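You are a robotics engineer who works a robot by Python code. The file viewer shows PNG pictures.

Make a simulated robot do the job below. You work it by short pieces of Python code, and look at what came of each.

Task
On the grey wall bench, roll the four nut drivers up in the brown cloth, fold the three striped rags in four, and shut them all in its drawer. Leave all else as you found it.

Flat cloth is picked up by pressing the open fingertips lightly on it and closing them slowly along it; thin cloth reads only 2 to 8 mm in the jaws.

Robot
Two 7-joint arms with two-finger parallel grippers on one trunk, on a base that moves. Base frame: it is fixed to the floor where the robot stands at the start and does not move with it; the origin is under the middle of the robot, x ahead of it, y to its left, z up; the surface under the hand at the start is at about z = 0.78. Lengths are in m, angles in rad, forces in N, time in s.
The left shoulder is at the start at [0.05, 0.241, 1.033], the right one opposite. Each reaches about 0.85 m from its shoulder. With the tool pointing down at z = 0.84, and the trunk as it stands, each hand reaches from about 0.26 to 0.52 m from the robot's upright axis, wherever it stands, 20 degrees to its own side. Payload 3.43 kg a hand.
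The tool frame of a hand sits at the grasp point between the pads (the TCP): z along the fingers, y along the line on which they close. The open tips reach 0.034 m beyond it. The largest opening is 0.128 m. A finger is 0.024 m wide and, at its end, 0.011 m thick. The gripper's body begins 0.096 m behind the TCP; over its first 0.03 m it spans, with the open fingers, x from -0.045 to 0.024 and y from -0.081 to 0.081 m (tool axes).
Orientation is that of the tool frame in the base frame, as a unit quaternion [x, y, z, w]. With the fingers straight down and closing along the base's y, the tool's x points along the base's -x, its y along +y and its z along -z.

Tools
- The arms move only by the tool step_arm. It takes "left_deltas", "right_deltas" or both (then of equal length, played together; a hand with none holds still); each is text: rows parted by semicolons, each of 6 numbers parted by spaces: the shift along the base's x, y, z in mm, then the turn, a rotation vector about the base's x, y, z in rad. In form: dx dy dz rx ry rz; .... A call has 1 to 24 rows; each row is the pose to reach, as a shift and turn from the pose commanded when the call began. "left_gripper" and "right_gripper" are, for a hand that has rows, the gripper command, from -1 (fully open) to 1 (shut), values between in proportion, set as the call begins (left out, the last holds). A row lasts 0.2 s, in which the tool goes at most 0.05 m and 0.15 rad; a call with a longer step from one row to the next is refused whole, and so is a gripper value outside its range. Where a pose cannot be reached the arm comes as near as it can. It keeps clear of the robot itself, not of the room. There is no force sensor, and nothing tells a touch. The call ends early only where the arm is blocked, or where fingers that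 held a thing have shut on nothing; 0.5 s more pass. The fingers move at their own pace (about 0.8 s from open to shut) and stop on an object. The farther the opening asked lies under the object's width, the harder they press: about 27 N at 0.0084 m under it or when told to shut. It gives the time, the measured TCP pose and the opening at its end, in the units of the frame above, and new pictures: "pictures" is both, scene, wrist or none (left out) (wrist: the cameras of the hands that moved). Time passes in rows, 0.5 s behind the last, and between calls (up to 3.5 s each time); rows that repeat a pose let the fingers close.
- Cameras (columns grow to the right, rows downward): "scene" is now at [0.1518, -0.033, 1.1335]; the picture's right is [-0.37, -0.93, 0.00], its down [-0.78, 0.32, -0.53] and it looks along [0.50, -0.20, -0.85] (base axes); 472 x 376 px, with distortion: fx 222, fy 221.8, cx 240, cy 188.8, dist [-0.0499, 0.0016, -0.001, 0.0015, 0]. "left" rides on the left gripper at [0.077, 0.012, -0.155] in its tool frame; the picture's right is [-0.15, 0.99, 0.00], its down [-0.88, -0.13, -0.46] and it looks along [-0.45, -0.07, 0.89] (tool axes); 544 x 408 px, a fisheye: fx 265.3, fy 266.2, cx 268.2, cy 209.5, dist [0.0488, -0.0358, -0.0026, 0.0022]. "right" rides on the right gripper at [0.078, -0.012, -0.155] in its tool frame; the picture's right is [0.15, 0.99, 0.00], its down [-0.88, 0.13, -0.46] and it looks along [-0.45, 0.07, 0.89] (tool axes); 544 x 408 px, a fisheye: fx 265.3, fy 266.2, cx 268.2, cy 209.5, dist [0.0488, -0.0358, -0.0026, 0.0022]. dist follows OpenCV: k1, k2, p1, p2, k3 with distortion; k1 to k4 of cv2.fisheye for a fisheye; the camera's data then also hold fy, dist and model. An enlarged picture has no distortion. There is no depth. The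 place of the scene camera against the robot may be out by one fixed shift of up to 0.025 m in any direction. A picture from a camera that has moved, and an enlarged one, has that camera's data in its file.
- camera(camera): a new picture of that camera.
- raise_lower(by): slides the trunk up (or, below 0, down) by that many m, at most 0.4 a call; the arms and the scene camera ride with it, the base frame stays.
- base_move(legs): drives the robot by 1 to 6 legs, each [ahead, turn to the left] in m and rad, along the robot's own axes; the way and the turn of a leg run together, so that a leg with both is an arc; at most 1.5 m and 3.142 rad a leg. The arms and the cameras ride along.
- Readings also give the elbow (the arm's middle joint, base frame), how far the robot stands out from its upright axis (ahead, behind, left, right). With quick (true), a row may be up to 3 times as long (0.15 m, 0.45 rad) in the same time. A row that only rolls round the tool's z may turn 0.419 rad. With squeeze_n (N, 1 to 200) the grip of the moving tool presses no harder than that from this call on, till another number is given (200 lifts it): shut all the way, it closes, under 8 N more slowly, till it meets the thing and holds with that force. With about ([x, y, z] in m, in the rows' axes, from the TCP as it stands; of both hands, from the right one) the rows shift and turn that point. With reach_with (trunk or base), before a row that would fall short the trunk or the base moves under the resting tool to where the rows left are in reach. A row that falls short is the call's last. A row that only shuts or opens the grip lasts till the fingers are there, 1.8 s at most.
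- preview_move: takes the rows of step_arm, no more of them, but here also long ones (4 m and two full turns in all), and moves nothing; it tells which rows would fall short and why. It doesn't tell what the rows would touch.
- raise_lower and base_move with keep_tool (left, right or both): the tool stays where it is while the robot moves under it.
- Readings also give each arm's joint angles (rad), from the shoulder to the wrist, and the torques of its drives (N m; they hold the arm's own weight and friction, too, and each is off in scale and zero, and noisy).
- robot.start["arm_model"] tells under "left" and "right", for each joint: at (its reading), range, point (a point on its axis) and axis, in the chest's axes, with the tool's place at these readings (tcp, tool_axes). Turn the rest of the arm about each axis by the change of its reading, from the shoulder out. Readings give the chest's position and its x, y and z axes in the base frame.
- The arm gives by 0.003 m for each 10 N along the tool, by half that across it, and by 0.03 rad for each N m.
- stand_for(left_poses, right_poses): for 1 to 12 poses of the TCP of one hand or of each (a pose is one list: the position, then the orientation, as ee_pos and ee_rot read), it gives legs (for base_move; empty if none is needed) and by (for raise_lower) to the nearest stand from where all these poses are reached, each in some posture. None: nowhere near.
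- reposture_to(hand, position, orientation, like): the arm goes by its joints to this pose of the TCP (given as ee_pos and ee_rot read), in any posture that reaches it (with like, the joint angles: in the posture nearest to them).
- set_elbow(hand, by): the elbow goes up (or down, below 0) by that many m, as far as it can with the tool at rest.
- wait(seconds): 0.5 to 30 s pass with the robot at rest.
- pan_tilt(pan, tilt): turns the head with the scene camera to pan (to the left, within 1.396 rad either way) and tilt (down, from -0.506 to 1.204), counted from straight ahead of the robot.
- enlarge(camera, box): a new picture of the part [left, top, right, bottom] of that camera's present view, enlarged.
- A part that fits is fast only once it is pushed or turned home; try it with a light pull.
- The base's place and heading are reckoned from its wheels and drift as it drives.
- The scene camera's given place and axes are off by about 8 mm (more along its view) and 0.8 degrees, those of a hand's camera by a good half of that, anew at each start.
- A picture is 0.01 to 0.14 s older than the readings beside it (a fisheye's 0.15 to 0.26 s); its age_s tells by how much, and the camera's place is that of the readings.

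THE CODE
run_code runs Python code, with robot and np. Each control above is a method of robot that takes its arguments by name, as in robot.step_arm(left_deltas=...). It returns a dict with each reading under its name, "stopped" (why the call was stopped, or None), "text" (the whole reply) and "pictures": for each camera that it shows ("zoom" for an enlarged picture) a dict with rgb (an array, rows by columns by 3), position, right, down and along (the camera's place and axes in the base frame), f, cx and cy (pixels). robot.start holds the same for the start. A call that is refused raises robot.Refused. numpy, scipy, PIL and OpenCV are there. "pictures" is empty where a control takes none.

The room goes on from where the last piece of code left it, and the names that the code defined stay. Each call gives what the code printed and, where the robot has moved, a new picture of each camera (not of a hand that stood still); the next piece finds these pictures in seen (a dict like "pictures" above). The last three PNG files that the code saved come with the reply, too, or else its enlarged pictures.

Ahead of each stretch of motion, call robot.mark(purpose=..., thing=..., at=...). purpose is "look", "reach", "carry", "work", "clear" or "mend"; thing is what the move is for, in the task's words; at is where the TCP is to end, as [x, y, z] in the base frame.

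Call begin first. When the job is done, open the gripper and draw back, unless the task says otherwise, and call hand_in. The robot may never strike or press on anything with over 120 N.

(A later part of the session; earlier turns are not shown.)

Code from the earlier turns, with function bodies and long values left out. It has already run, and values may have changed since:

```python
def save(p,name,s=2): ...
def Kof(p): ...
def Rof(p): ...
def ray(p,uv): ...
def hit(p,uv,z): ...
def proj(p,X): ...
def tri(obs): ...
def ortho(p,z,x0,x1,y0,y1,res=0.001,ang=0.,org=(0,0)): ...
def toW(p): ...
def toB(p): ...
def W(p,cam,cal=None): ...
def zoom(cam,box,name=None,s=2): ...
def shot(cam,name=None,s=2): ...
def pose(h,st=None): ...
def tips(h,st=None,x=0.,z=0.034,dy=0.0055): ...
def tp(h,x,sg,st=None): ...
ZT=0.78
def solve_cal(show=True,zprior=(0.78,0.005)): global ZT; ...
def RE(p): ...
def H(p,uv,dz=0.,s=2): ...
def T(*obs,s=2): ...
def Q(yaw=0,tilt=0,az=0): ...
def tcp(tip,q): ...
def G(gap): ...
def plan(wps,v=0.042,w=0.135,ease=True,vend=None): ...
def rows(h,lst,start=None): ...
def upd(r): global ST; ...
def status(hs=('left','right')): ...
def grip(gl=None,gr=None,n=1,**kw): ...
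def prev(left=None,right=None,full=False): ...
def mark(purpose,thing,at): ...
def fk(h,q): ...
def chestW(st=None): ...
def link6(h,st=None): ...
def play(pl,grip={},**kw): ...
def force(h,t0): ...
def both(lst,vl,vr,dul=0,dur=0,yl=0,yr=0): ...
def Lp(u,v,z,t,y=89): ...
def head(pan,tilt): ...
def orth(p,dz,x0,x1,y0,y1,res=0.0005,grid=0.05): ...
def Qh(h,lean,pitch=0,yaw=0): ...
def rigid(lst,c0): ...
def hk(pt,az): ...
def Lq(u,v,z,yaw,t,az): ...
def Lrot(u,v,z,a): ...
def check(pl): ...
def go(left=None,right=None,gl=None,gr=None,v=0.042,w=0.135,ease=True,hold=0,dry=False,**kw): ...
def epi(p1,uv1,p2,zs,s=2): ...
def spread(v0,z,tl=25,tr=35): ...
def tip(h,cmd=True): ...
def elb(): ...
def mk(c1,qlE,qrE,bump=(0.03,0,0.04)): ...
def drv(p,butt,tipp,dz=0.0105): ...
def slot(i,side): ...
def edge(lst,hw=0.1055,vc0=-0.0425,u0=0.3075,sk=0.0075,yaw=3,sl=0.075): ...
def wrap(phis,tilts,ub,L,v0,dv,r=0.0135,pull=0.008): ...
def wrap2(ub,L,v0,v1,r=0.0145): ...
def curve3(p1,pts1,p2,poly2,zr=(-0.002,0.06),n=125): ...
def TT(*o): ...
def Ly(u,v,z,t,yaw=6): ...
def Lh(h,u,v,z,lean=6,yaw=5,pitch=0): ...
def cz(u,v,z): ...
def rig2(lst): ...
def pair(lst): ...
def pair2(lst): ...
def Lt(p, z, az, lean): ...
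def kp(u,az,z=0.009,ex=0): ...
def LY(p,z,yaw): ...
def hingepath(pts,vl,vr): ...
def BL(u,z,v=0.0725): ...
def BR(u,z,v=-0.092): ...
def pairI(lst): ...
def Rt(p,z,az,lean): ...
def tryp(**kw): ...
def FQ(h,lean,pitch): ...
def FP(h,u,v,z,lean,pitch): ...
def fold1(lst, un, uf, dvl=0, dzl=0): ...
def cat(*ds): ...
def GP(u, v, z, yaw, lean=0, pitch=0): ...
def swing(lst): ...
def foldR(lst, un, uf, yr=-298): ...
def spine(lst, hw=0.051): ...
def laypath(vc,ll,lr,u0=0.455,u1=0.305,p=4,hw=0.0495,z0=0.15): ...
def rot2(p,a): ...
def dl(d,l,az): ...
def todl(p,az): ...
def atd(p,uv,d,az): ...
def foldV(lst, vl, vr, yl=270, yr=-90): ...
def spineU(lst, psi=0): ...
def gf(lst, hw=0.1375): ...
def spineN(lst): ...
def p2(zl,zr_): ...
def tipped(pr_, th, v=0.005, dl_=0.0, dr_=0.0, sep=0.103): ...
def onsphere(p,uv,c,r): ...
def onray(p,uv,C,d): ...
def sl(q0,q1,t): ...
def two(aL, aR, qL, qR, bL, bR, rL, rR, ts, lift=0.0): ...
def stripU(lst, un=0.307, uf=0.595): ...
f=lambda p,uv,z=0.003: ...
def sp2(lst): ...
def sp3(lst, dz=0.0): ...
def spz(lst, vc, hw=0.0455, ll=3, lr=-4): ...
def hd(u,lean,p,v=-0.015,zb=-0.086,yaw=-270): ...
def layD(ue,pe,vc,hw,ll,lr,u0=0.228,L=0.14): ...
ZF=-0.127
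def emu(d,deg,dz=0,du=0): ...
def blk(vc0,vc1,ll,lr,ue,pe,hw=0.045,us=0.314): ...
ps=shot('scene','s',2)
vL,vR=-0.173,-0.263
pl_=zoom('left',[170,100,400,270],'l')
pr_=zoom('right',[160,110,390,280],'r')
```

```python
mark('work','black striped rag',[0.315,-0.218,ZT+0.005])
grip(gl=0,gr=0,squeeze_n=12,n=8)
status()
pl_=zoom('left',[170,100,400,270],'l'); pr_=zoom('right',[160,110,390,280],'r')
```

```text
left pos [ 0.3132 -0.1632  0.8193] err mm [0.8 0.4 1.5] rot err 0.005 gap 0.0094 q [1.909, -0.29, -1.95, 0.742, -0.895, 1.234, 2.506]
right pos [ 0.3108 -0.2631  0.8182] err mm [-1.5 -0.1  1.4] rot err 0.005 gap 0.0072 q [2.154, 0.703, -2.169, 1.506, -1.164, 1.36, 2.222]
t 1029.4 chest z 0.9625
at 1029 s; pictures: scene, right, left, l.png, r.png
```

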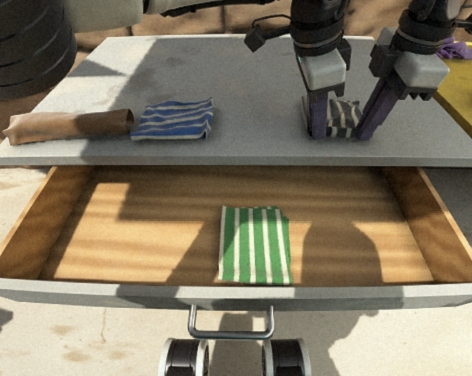

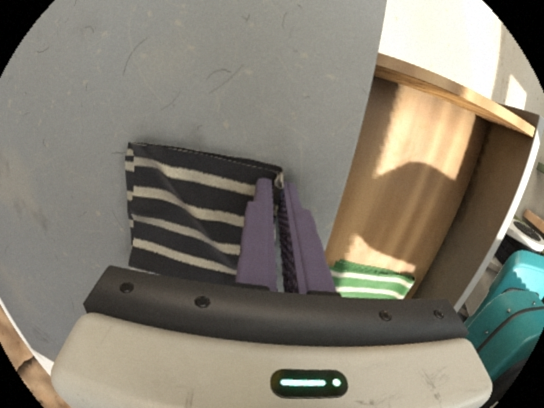

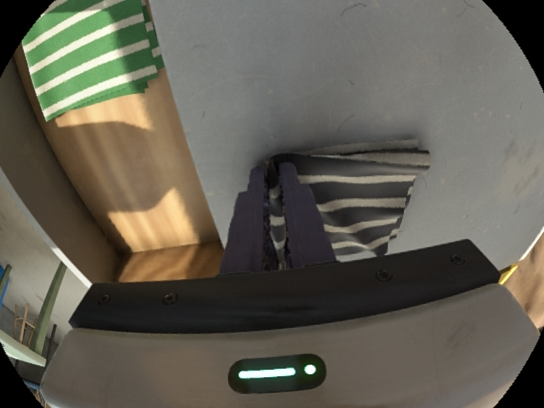

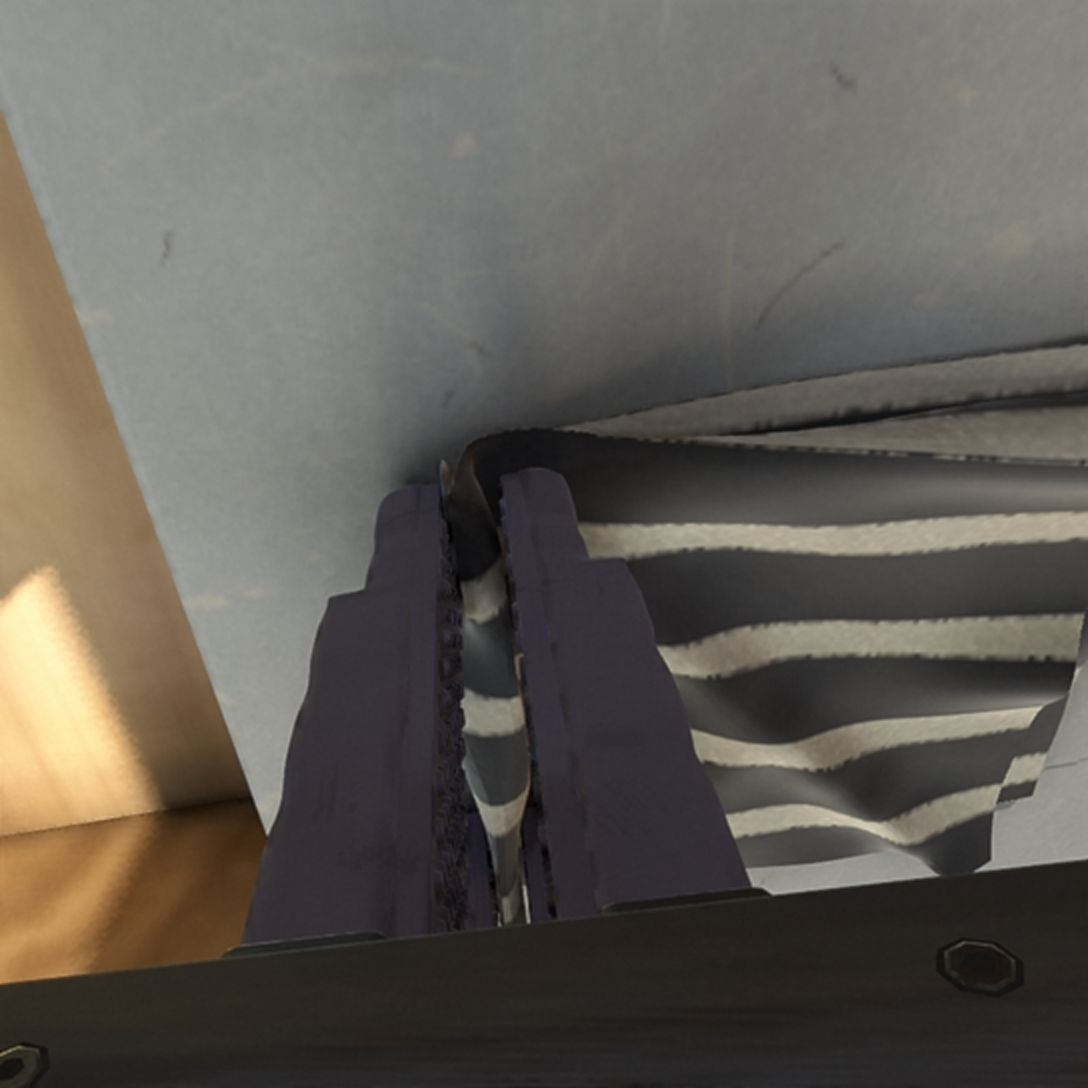

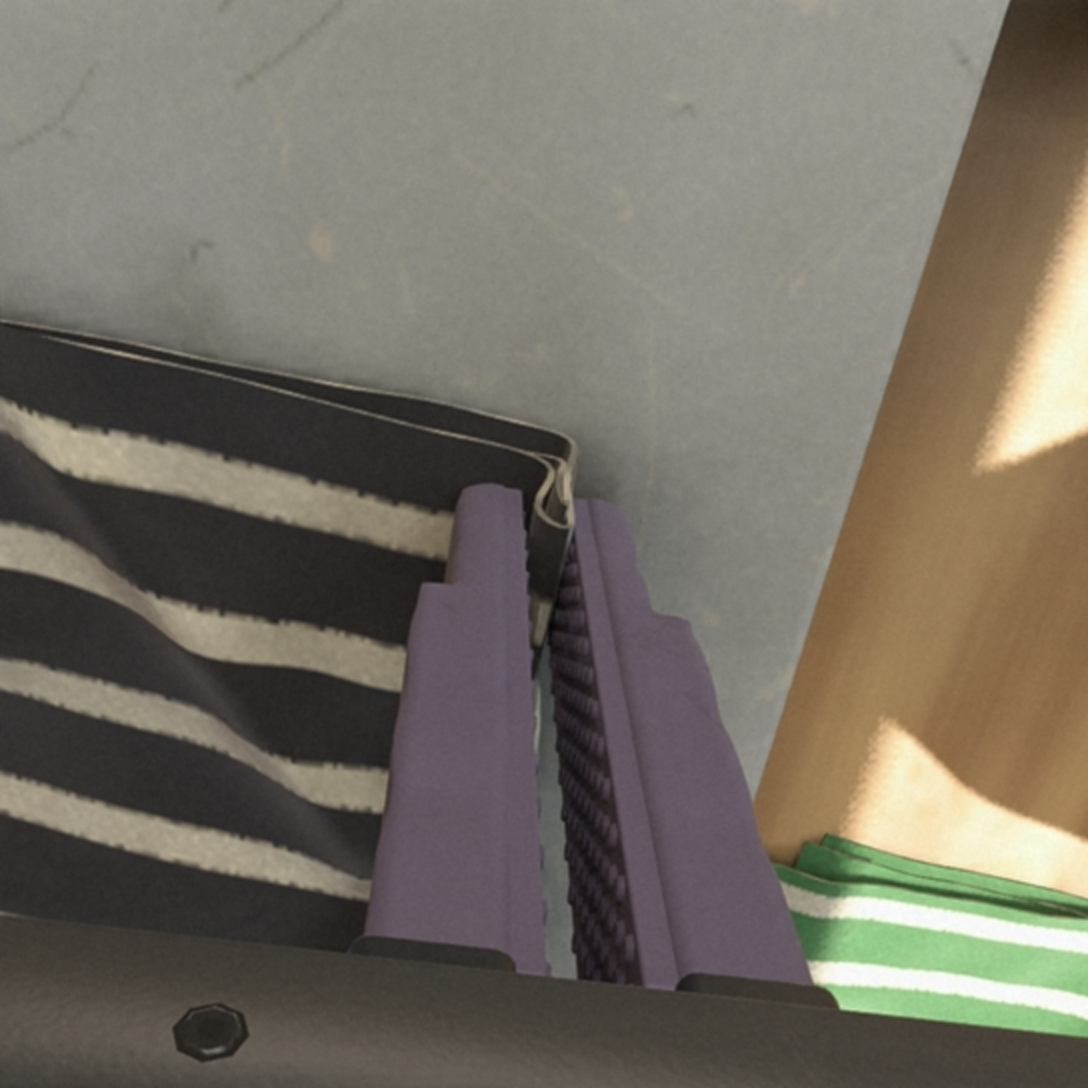

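```python
def two_(P,hw=0.045):
    # (u,vc,z,ll,lr,p)
    return dict(left=[GP(u,vc+hw,z,270,ll,p) for u,vc,z,ll,lr,p in P],right=[GP(u,vc-hw,z,-270,lr,p) for u,vc,z,ll,lr,p in P])
lift=two_([(0.321,-0.218,0.03,18,1,5),(0.326,-0.217,0.08,21,2,7),(0.322,-0.213,0.13,23,3,8),(0.305,-0.208,0.162,23,4,7),(0.265,-0.203,0.168,23,4,4),(0.228,-0.2,0.15,22,4,1),(0.222,-0.2,0.06,22,4,0)])
print(tryp(**lift))
for ue,pe in [(0.088,3),(0.09,0),(0.095,-3)]:
    lay=layD(ue,pe,-0.2,0.045,22,4,L=0.14)
    print(ue,pe,tryp(**cat(lift,lay)))
```

```text
OK
0.088 3 OK
0.09 0 OK
0.095 -3 OK
at 1029 s; pictures: scene
```

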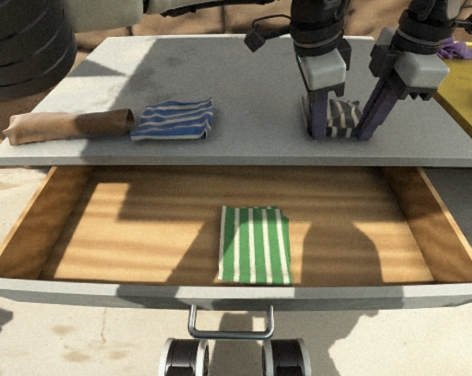

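```python
mark('carry','black striped rag',[0.222,-0.2,ZT+0.06])
go(**lift,gl=0,gr=0,squeeze_n=200,v=[0.012,0.022,0.028,0.028,0.026,0.024,0.026])
status()
ps=shot('scene','s',2);pl_=shot('left','l',2); pr_=shot('right','r',2)
```

```text
left pos [ 0.2227 -0.1424  0.87  ] err mm [ 0.7 -0.1 -0.1] rot err 0.008 gap 0.0036 q [2.093, -0.012, -1.855, 1.311, -0.848, 1.1, 2.744]
right pos [ 0.2218 -0.2433  0.8733] err mm [-0.2 -0.6  0.8] rot err 0.011 gap 0.0065 q [2.36, 0.749, -2.149, 1.77, -1.079, 1.532, 2.419]
t 1033.8 chest z 0.9624
at 1034 s; pictures: scene, right, left, s.png, l.png, r.png
```

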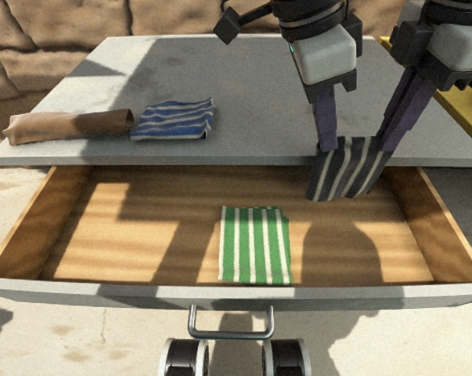

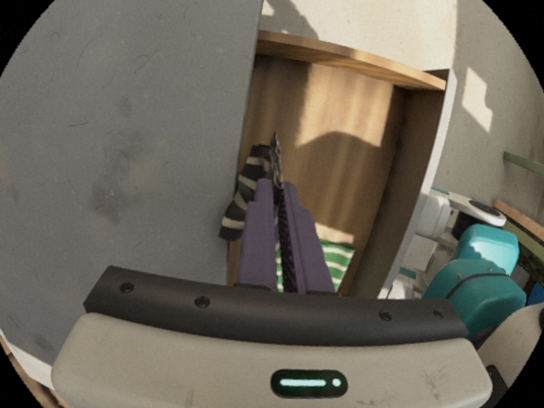

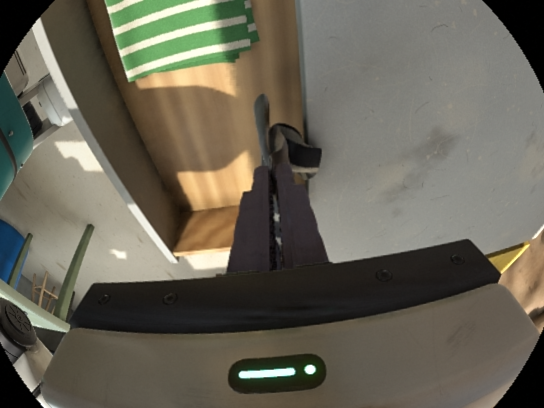

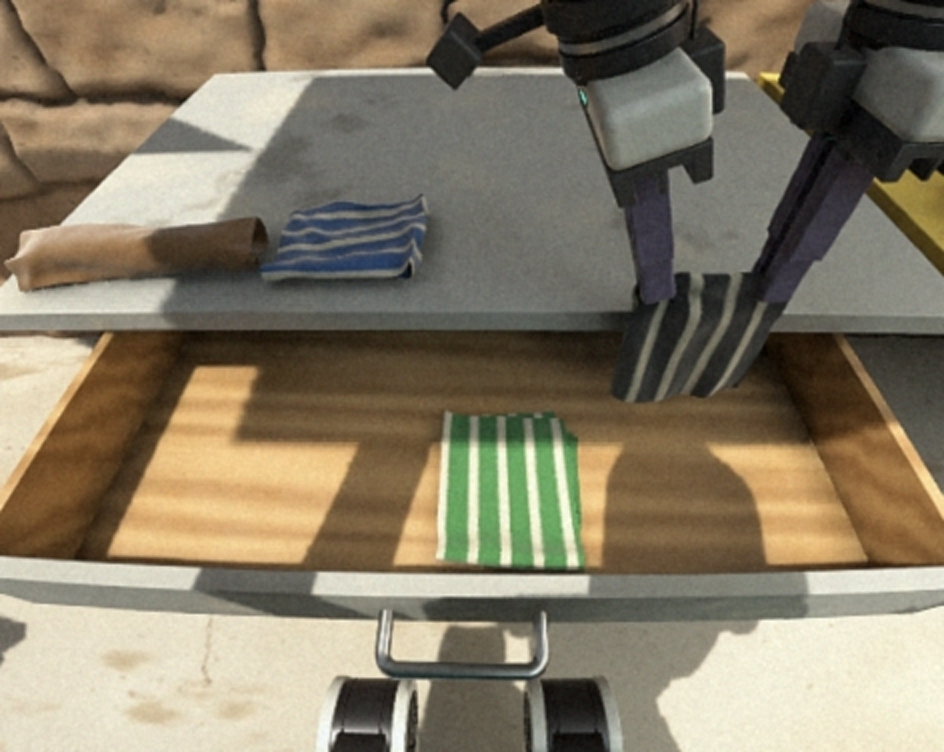

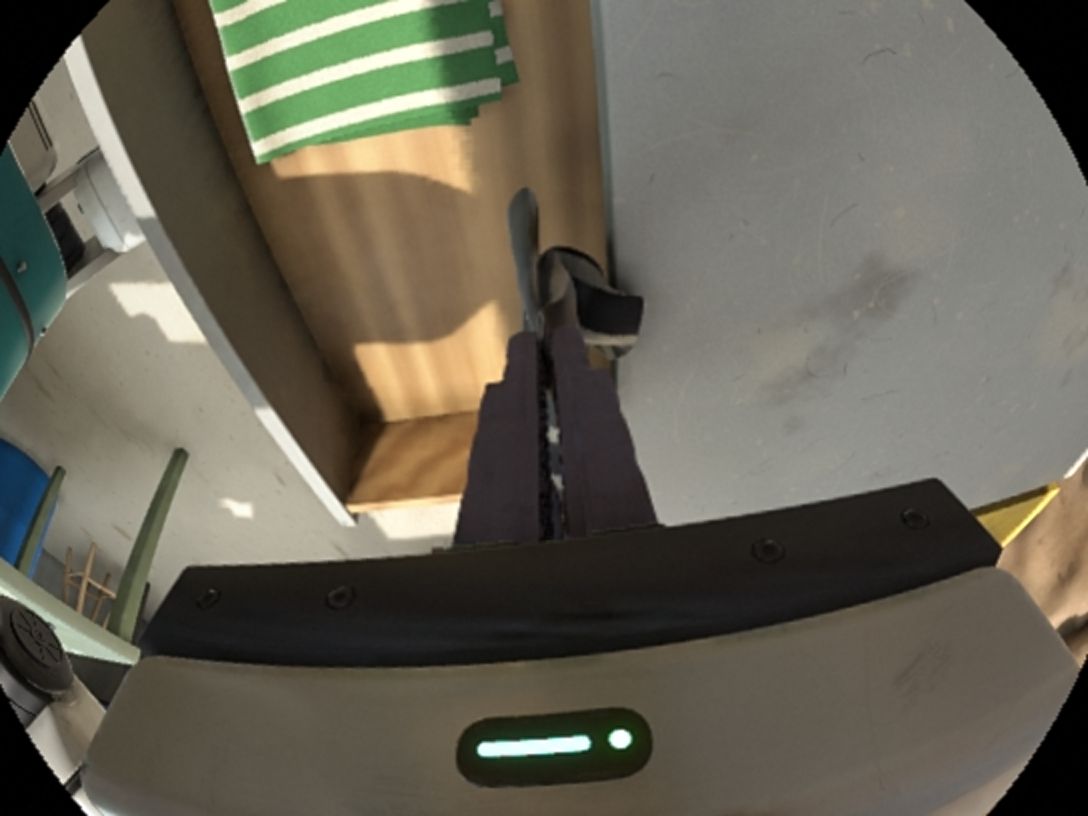

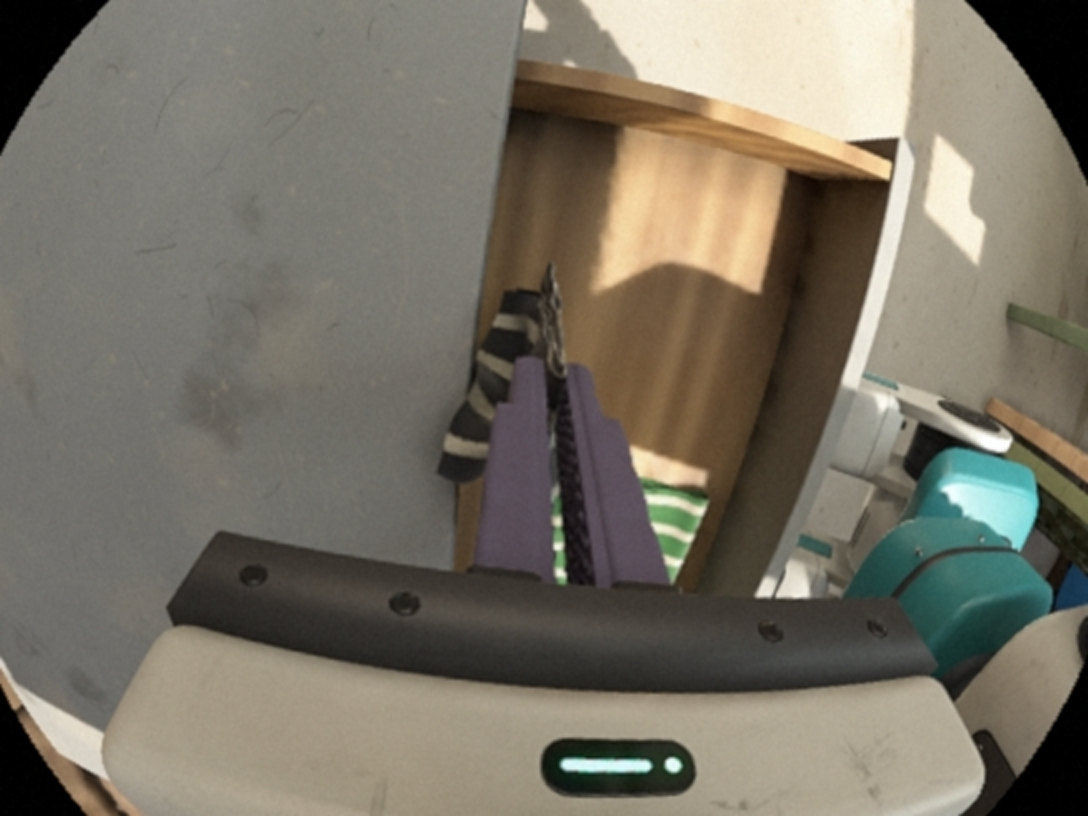

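```python
zl=zoom('left',[220,80,360,220],'l'); zr=zoom('right',[190,115,330,255],'r'); zs=zoom('scene',[290,115,410,215],'s')
```

```text
at 1034 s; pictures: l.png, r.png, s.png
```

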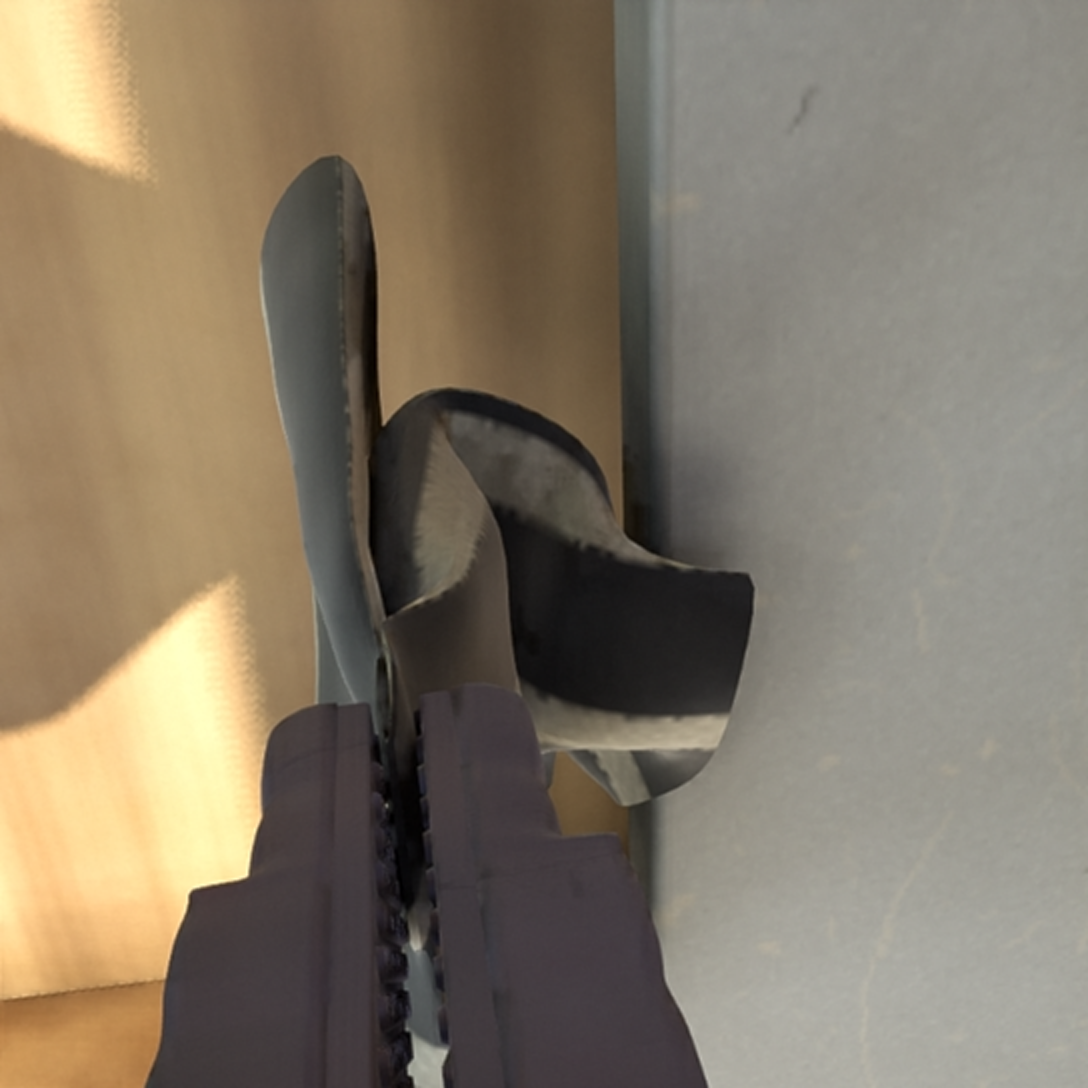

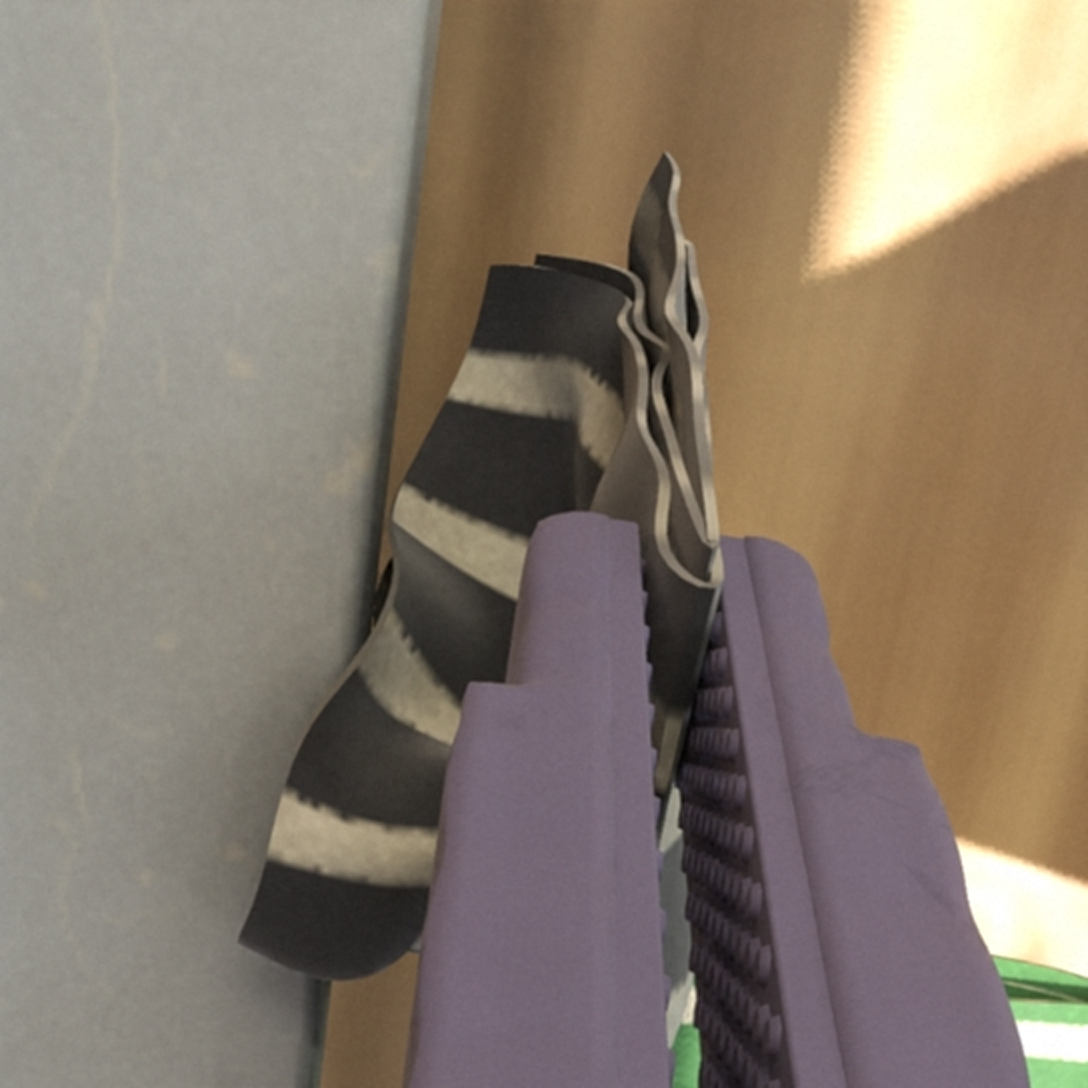

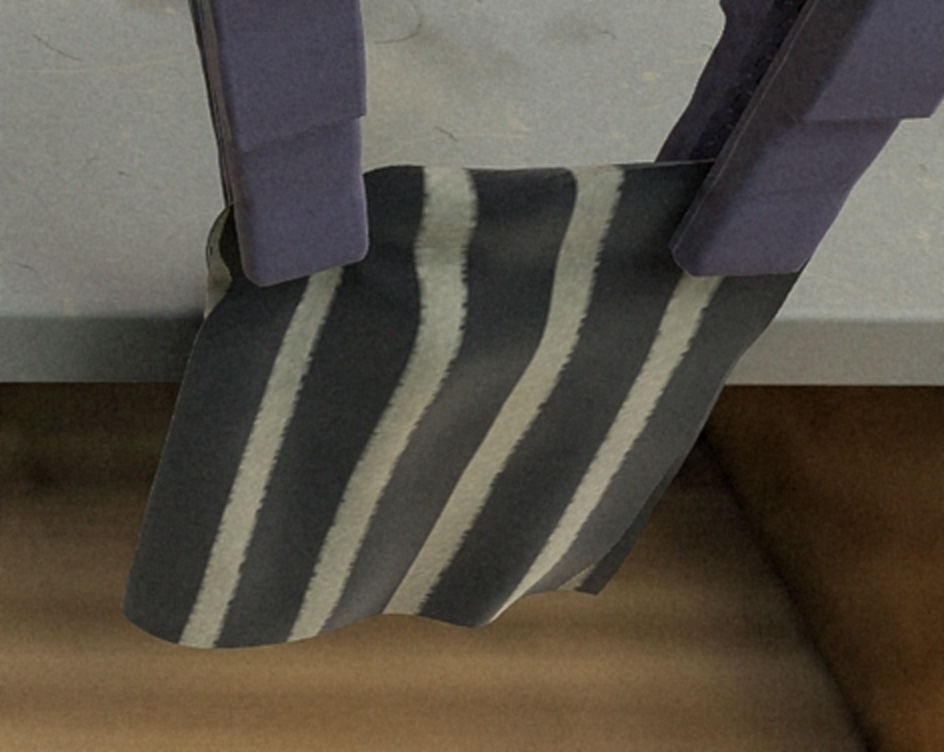

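```python
d=two_([(0.19,-0.2,0.078,22,4,0)])
print(tryp(**d))
mark('carry','black striped rag',[0.19,-0.2,ZT+0.078])
go(**d,v=0.02)
status()
zl=zoom('left',[220,80,360,220],'l'); zr=zoom('right',[190,115,330,255],'r'); zs=zoom('scene',[290,115,430,235],'s')
```

```text
OK
left pos [ 0.1911 -0.1425  0.8881] err mm [ 1.1 -0.2 -0. ] rot err 0.004 gap 0.0036 q [2.154, 0.014, -1.826, 1.408, -0.827, 1.094, 2.812]
right pos [ 0.19   -0.2431  0.8915] err mm [-0.  -0.4  1. ] rot err 0.009 gap 0.0065 q [2.431, 0.799, -2.128, 1.864, -1.042, 1.581, 2.471]
t 1035.3 chest z 0.9624
at 1037 s; pictures: scene, right, left, l.png, r.png, s.png
```

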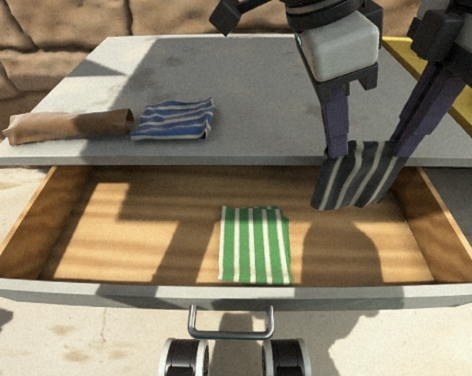

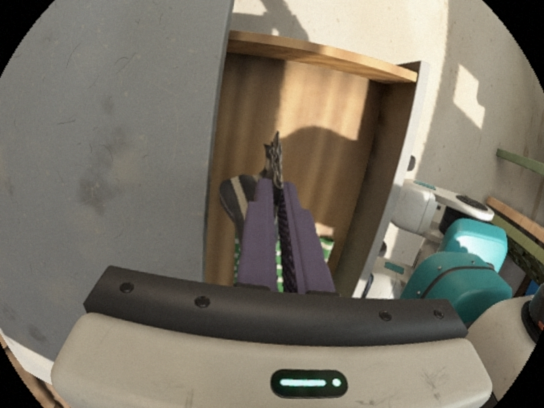

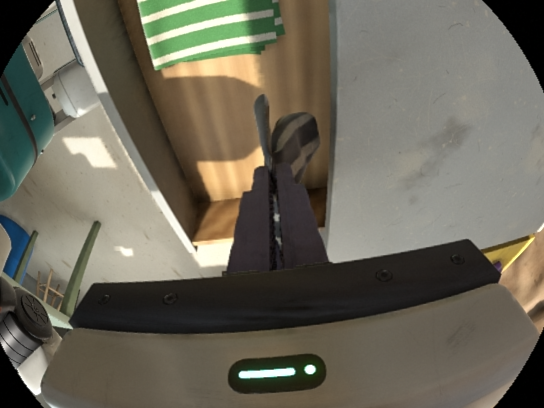

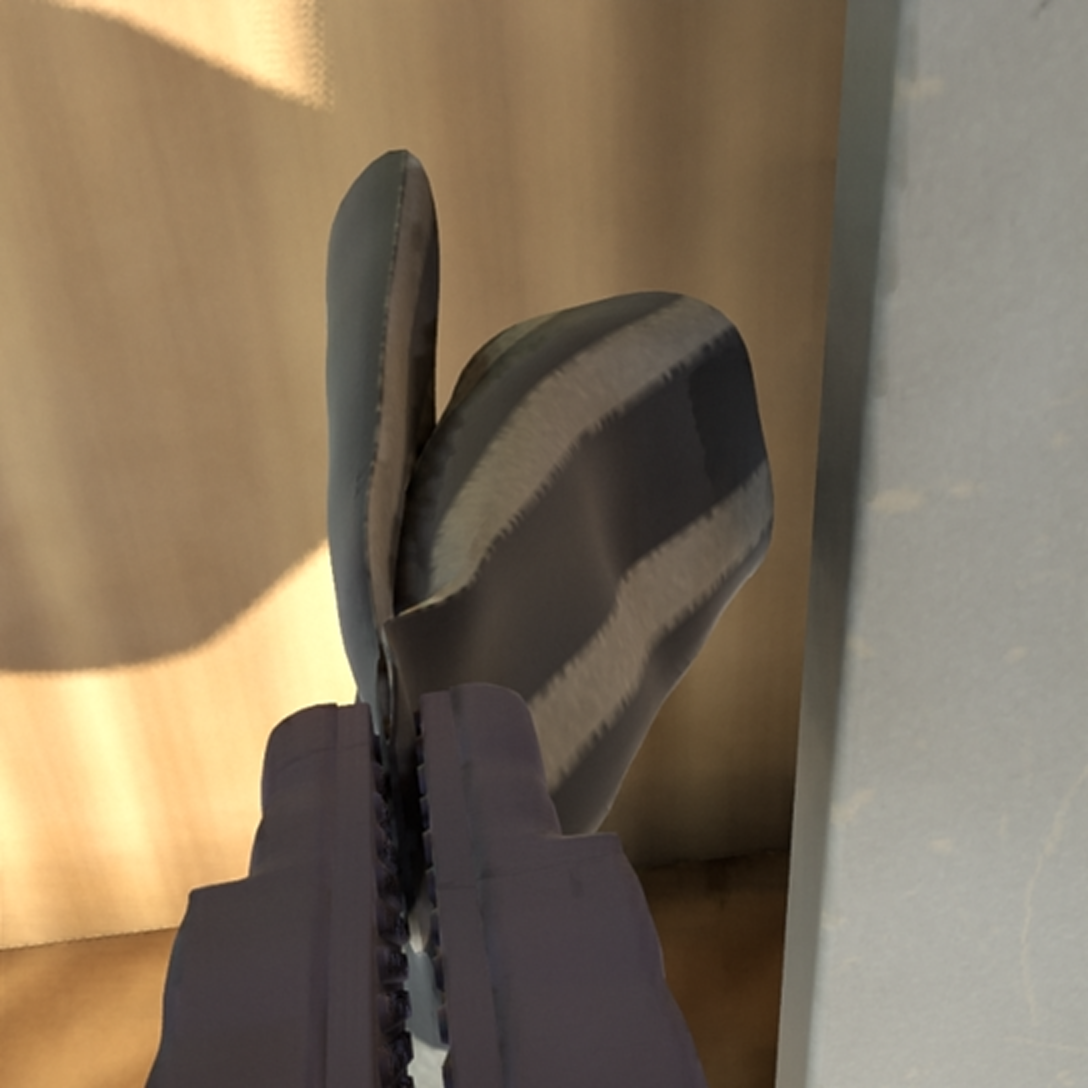

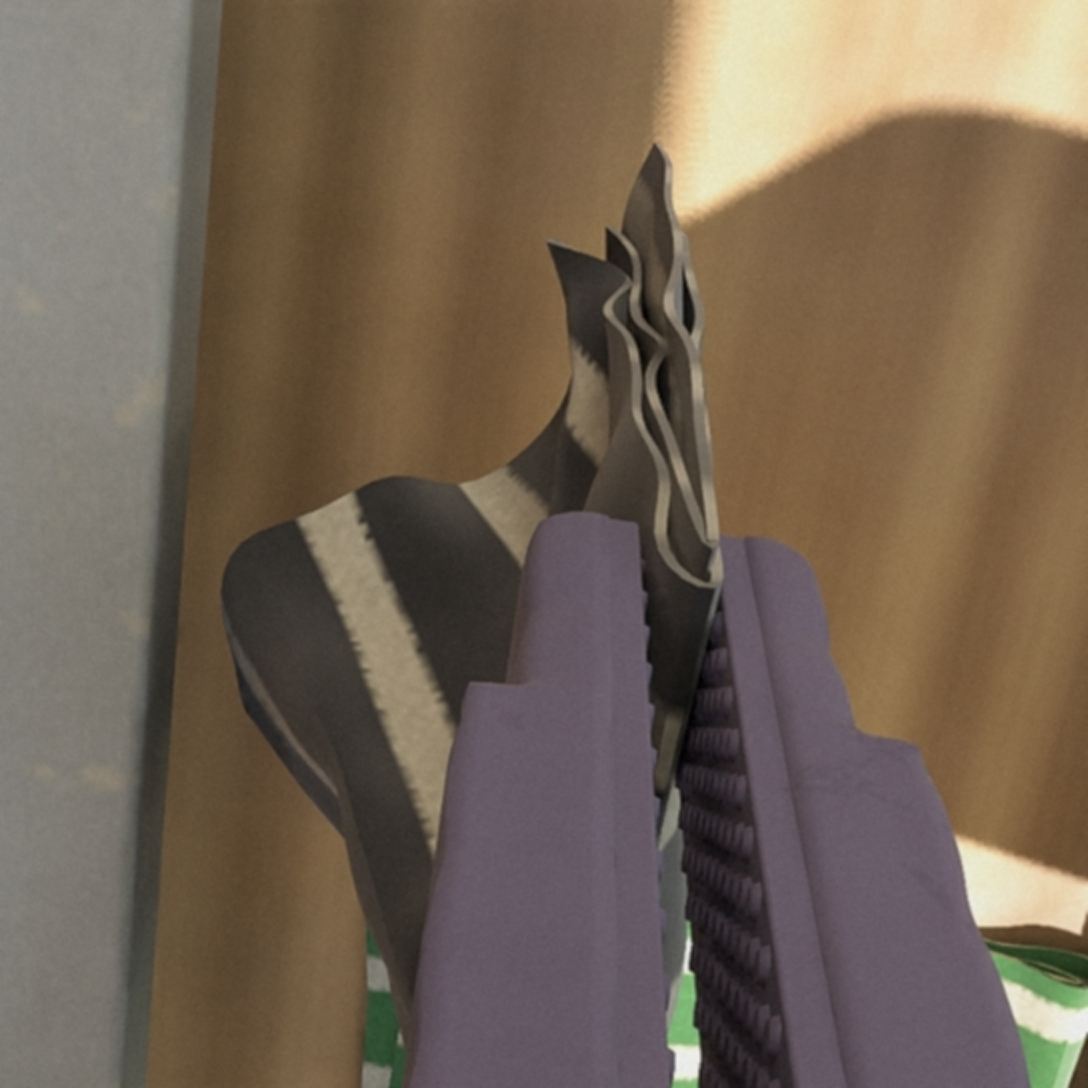

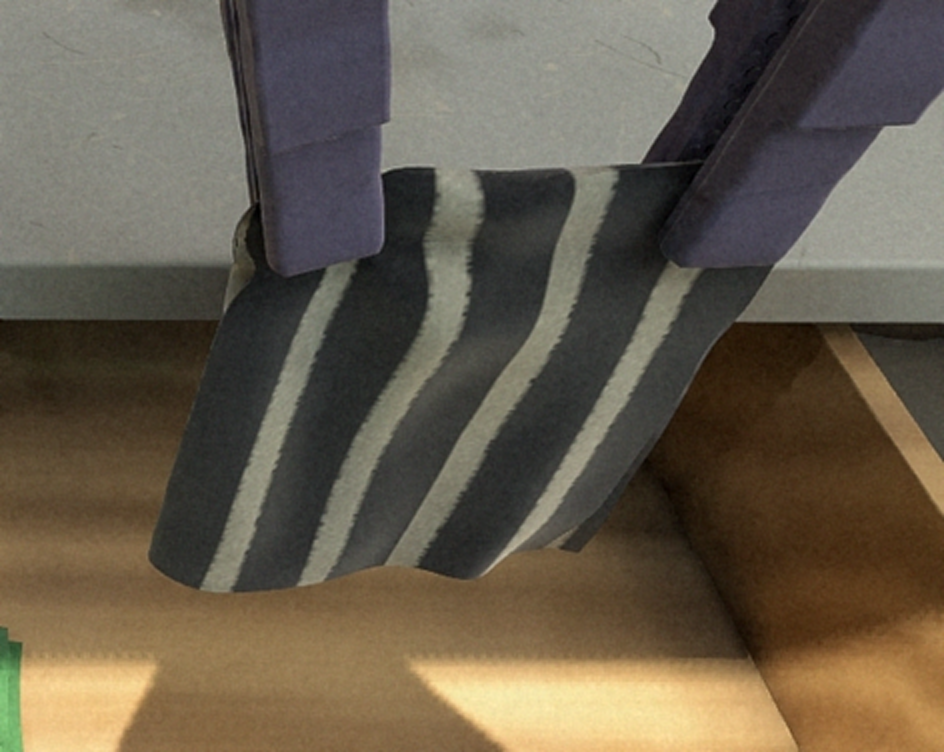

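```python
P=[(0.208,-0.2,ZF+0.165,22,6,0),(0.204,-0.2,ZF+0.137,22,7,0),(0.182,-0.2,ZF+0.113,22,7,0),(0.148,-0.2,ZF+0.090,22,7,1),(0.117,-0.2,ZF+0.062,22,7,2),(0.095,-0.2,ZF+0.033,22,6,3),(0.086,-0.2,ZF+0.0155,22,5,3)]
d=two_(P,hw=0.0455)
print(tryp(**d))
```

```text
left hand would fall short: row 6, 7 (row 6: the arm would meet the robot's body; short by 0.017 m and 0.0 rad; another posture of the arm reaches the last pose; with reach_with the robot looks for a place from which the rows are
at 1037 s; pictures: scene
```

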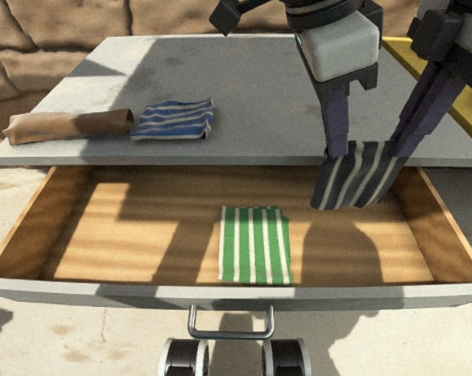

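```python
def layB(ue,pe,ll,vc=-0.2,lr=6):
    P=[(0.208,vc,ZF+0.165,22,6,0),(0.204,vc,ZF+0.137,22,7,0),(ue+0.096,vc,ZF+0.113,22+(ll-22)*.3,7,0),(ue+0.062,vc,ZF+0.090,22+(ll-22)*.6,7,pe*.4),(ue+0.031,vc,ZF+0.062,ll,7,pe*.8),(ue+0.009,vc,ZF+0.033,ll,lr,pe),(ue,vc,ZF+0.0155,ll,lr,pe)]
    return two_(P,hw=0.0455)
for ue,pe,ll in [(0.09,0,22),(0.09,-3,22),(0.095,-3,22),(0.1,-4,22),(0.09,0,25),(0.09,-3,25),(0.095,-6,24),(0.1,0,24)]:
    print(ue,pe,ll,tryp(**layB(ue,pe,ll),v=0.02)[:110])
```

```text
0.09 0 22 left hand would fall short: row 13, 14 (row 13: the arm would meet the robot's body; short by 0.006 m and 0.0 
0.09 -3 22 OK
0.095 -3 22 OK
0.1 -4 22 OK
0.09 0 25 left hand would fall short: row 14 (row 14: the arm would meet the robot's body; short by 0.008 m and 0.0 rad;
0.09 -3 25 OK
0.095 -6 24 OK
0.1 0 24 OK
at 1037 s; pictures: scene
```

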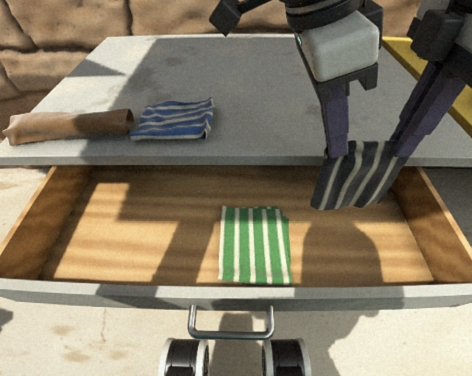

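```python
d=layB(0.1,-1,23.5)
print(tryp(**d,v=0.02))
mark('carry','black striped rag',[0.1,-0.2,ZT+ZF+0.016])
go(**d,v=0.02)
status()
ps=shot('scene','s',2);pl_=shot('left','l',2); pr_=shot('right','r',2)
```

```text
OK
left pos [ 0.1022 -0.1407  0.6995] err mm [1.6 0.2 1.2] rot err 0.007 gap 0.004 q [2.215, -0.215, -2.272, 1.836, -0.775, 0.318, 2.941]
right pos [ 0.0998 -0.2419  0.7018] err mm [-0.8  0.   0.9] rot err 0.010 gap 0.0065 q [2.044, 0.962, -2.199, 2.339, -1.548, 1.323, 2.873]
t 1039.9 chest z 0.9615
at 1040 s; pictures: scene, right, left, s.png, l.png, r.png
```

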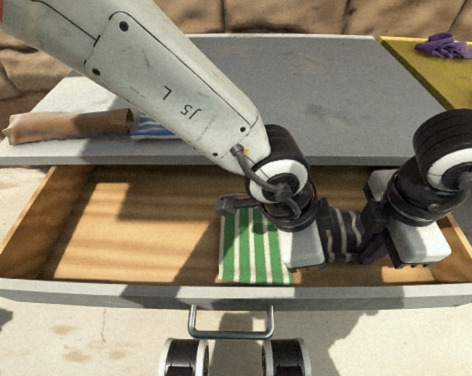

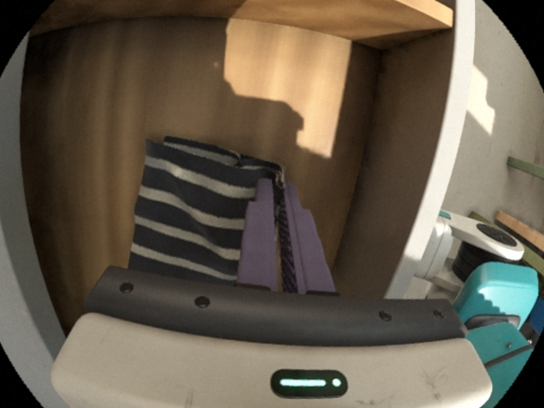

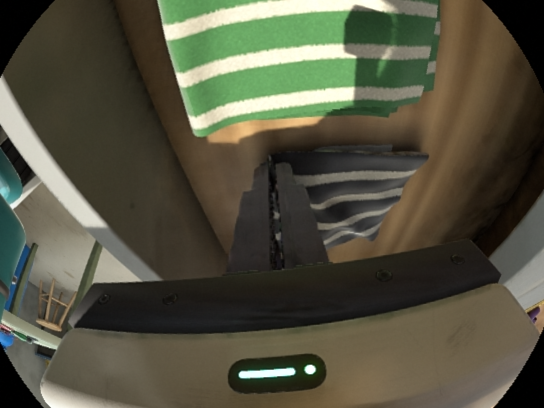

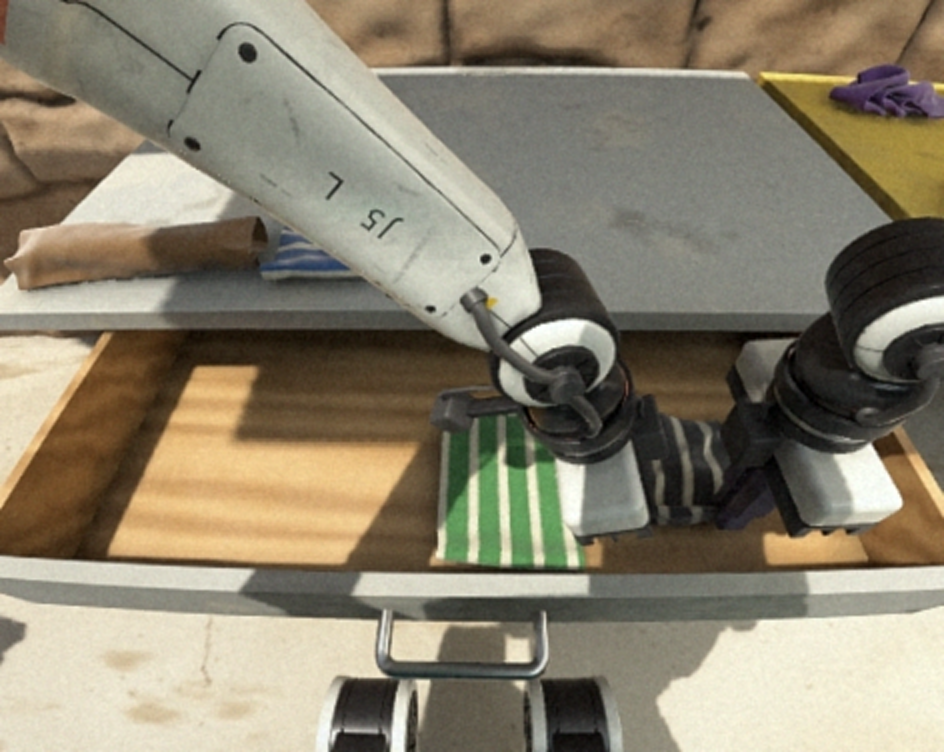

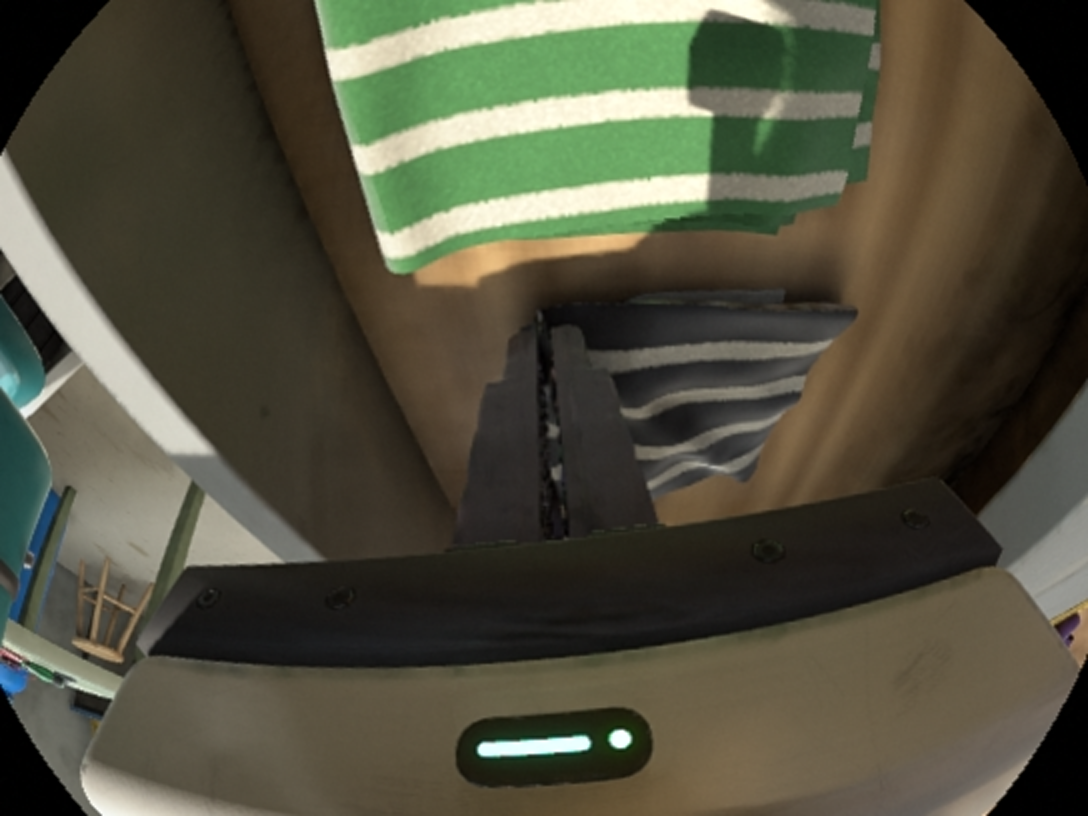

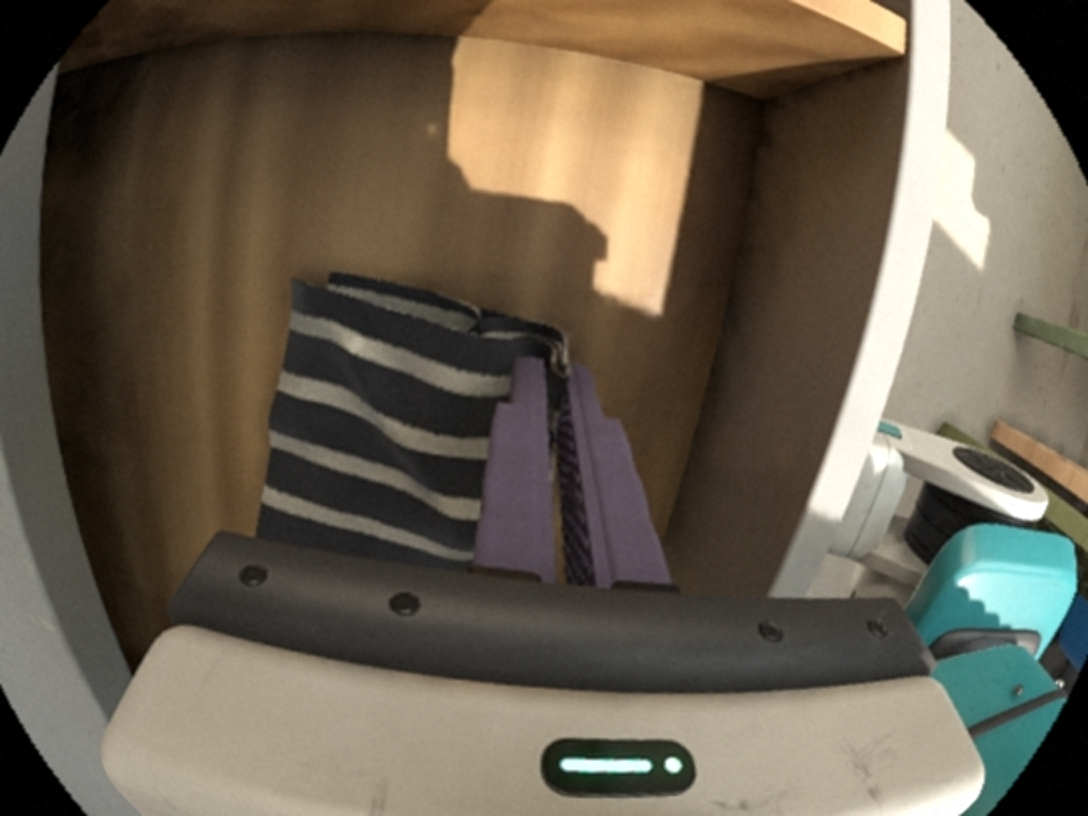

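```python
zl=zoom('left',[280,110,450,260],'l'); zr=zoom('right',[120,110,300,250],'r')
for z in (0.003,0.01):
    print([f(pl_,uv,ZF+z) for uv in [(783,292),(856,313),(745,478)]],[f(pr_,uv,ZF+z) for uv in [(332,273),(293,281),(258,535)]])
```

```text
[array([ 0.1968, -0.1464]), array([ 0.2359, -0.1615]), array([ 0.2037, -0.2865])] [array([ 0.1936, -0.2791]), array([ 0.2108, -0.2745]), array([ 0.2344, -0.1456])]
[array([ 0.1928, -0.1405]), array([ 0.2302, -0.1549]), array([ 0.1995, -0.2742])] [array([ 0.1912, -0.2801]), array([ 0.2079, -0.2756]), array([ 0.2307, -0.151 ])]
at 1040 s; pictures: l.png, r.png
```

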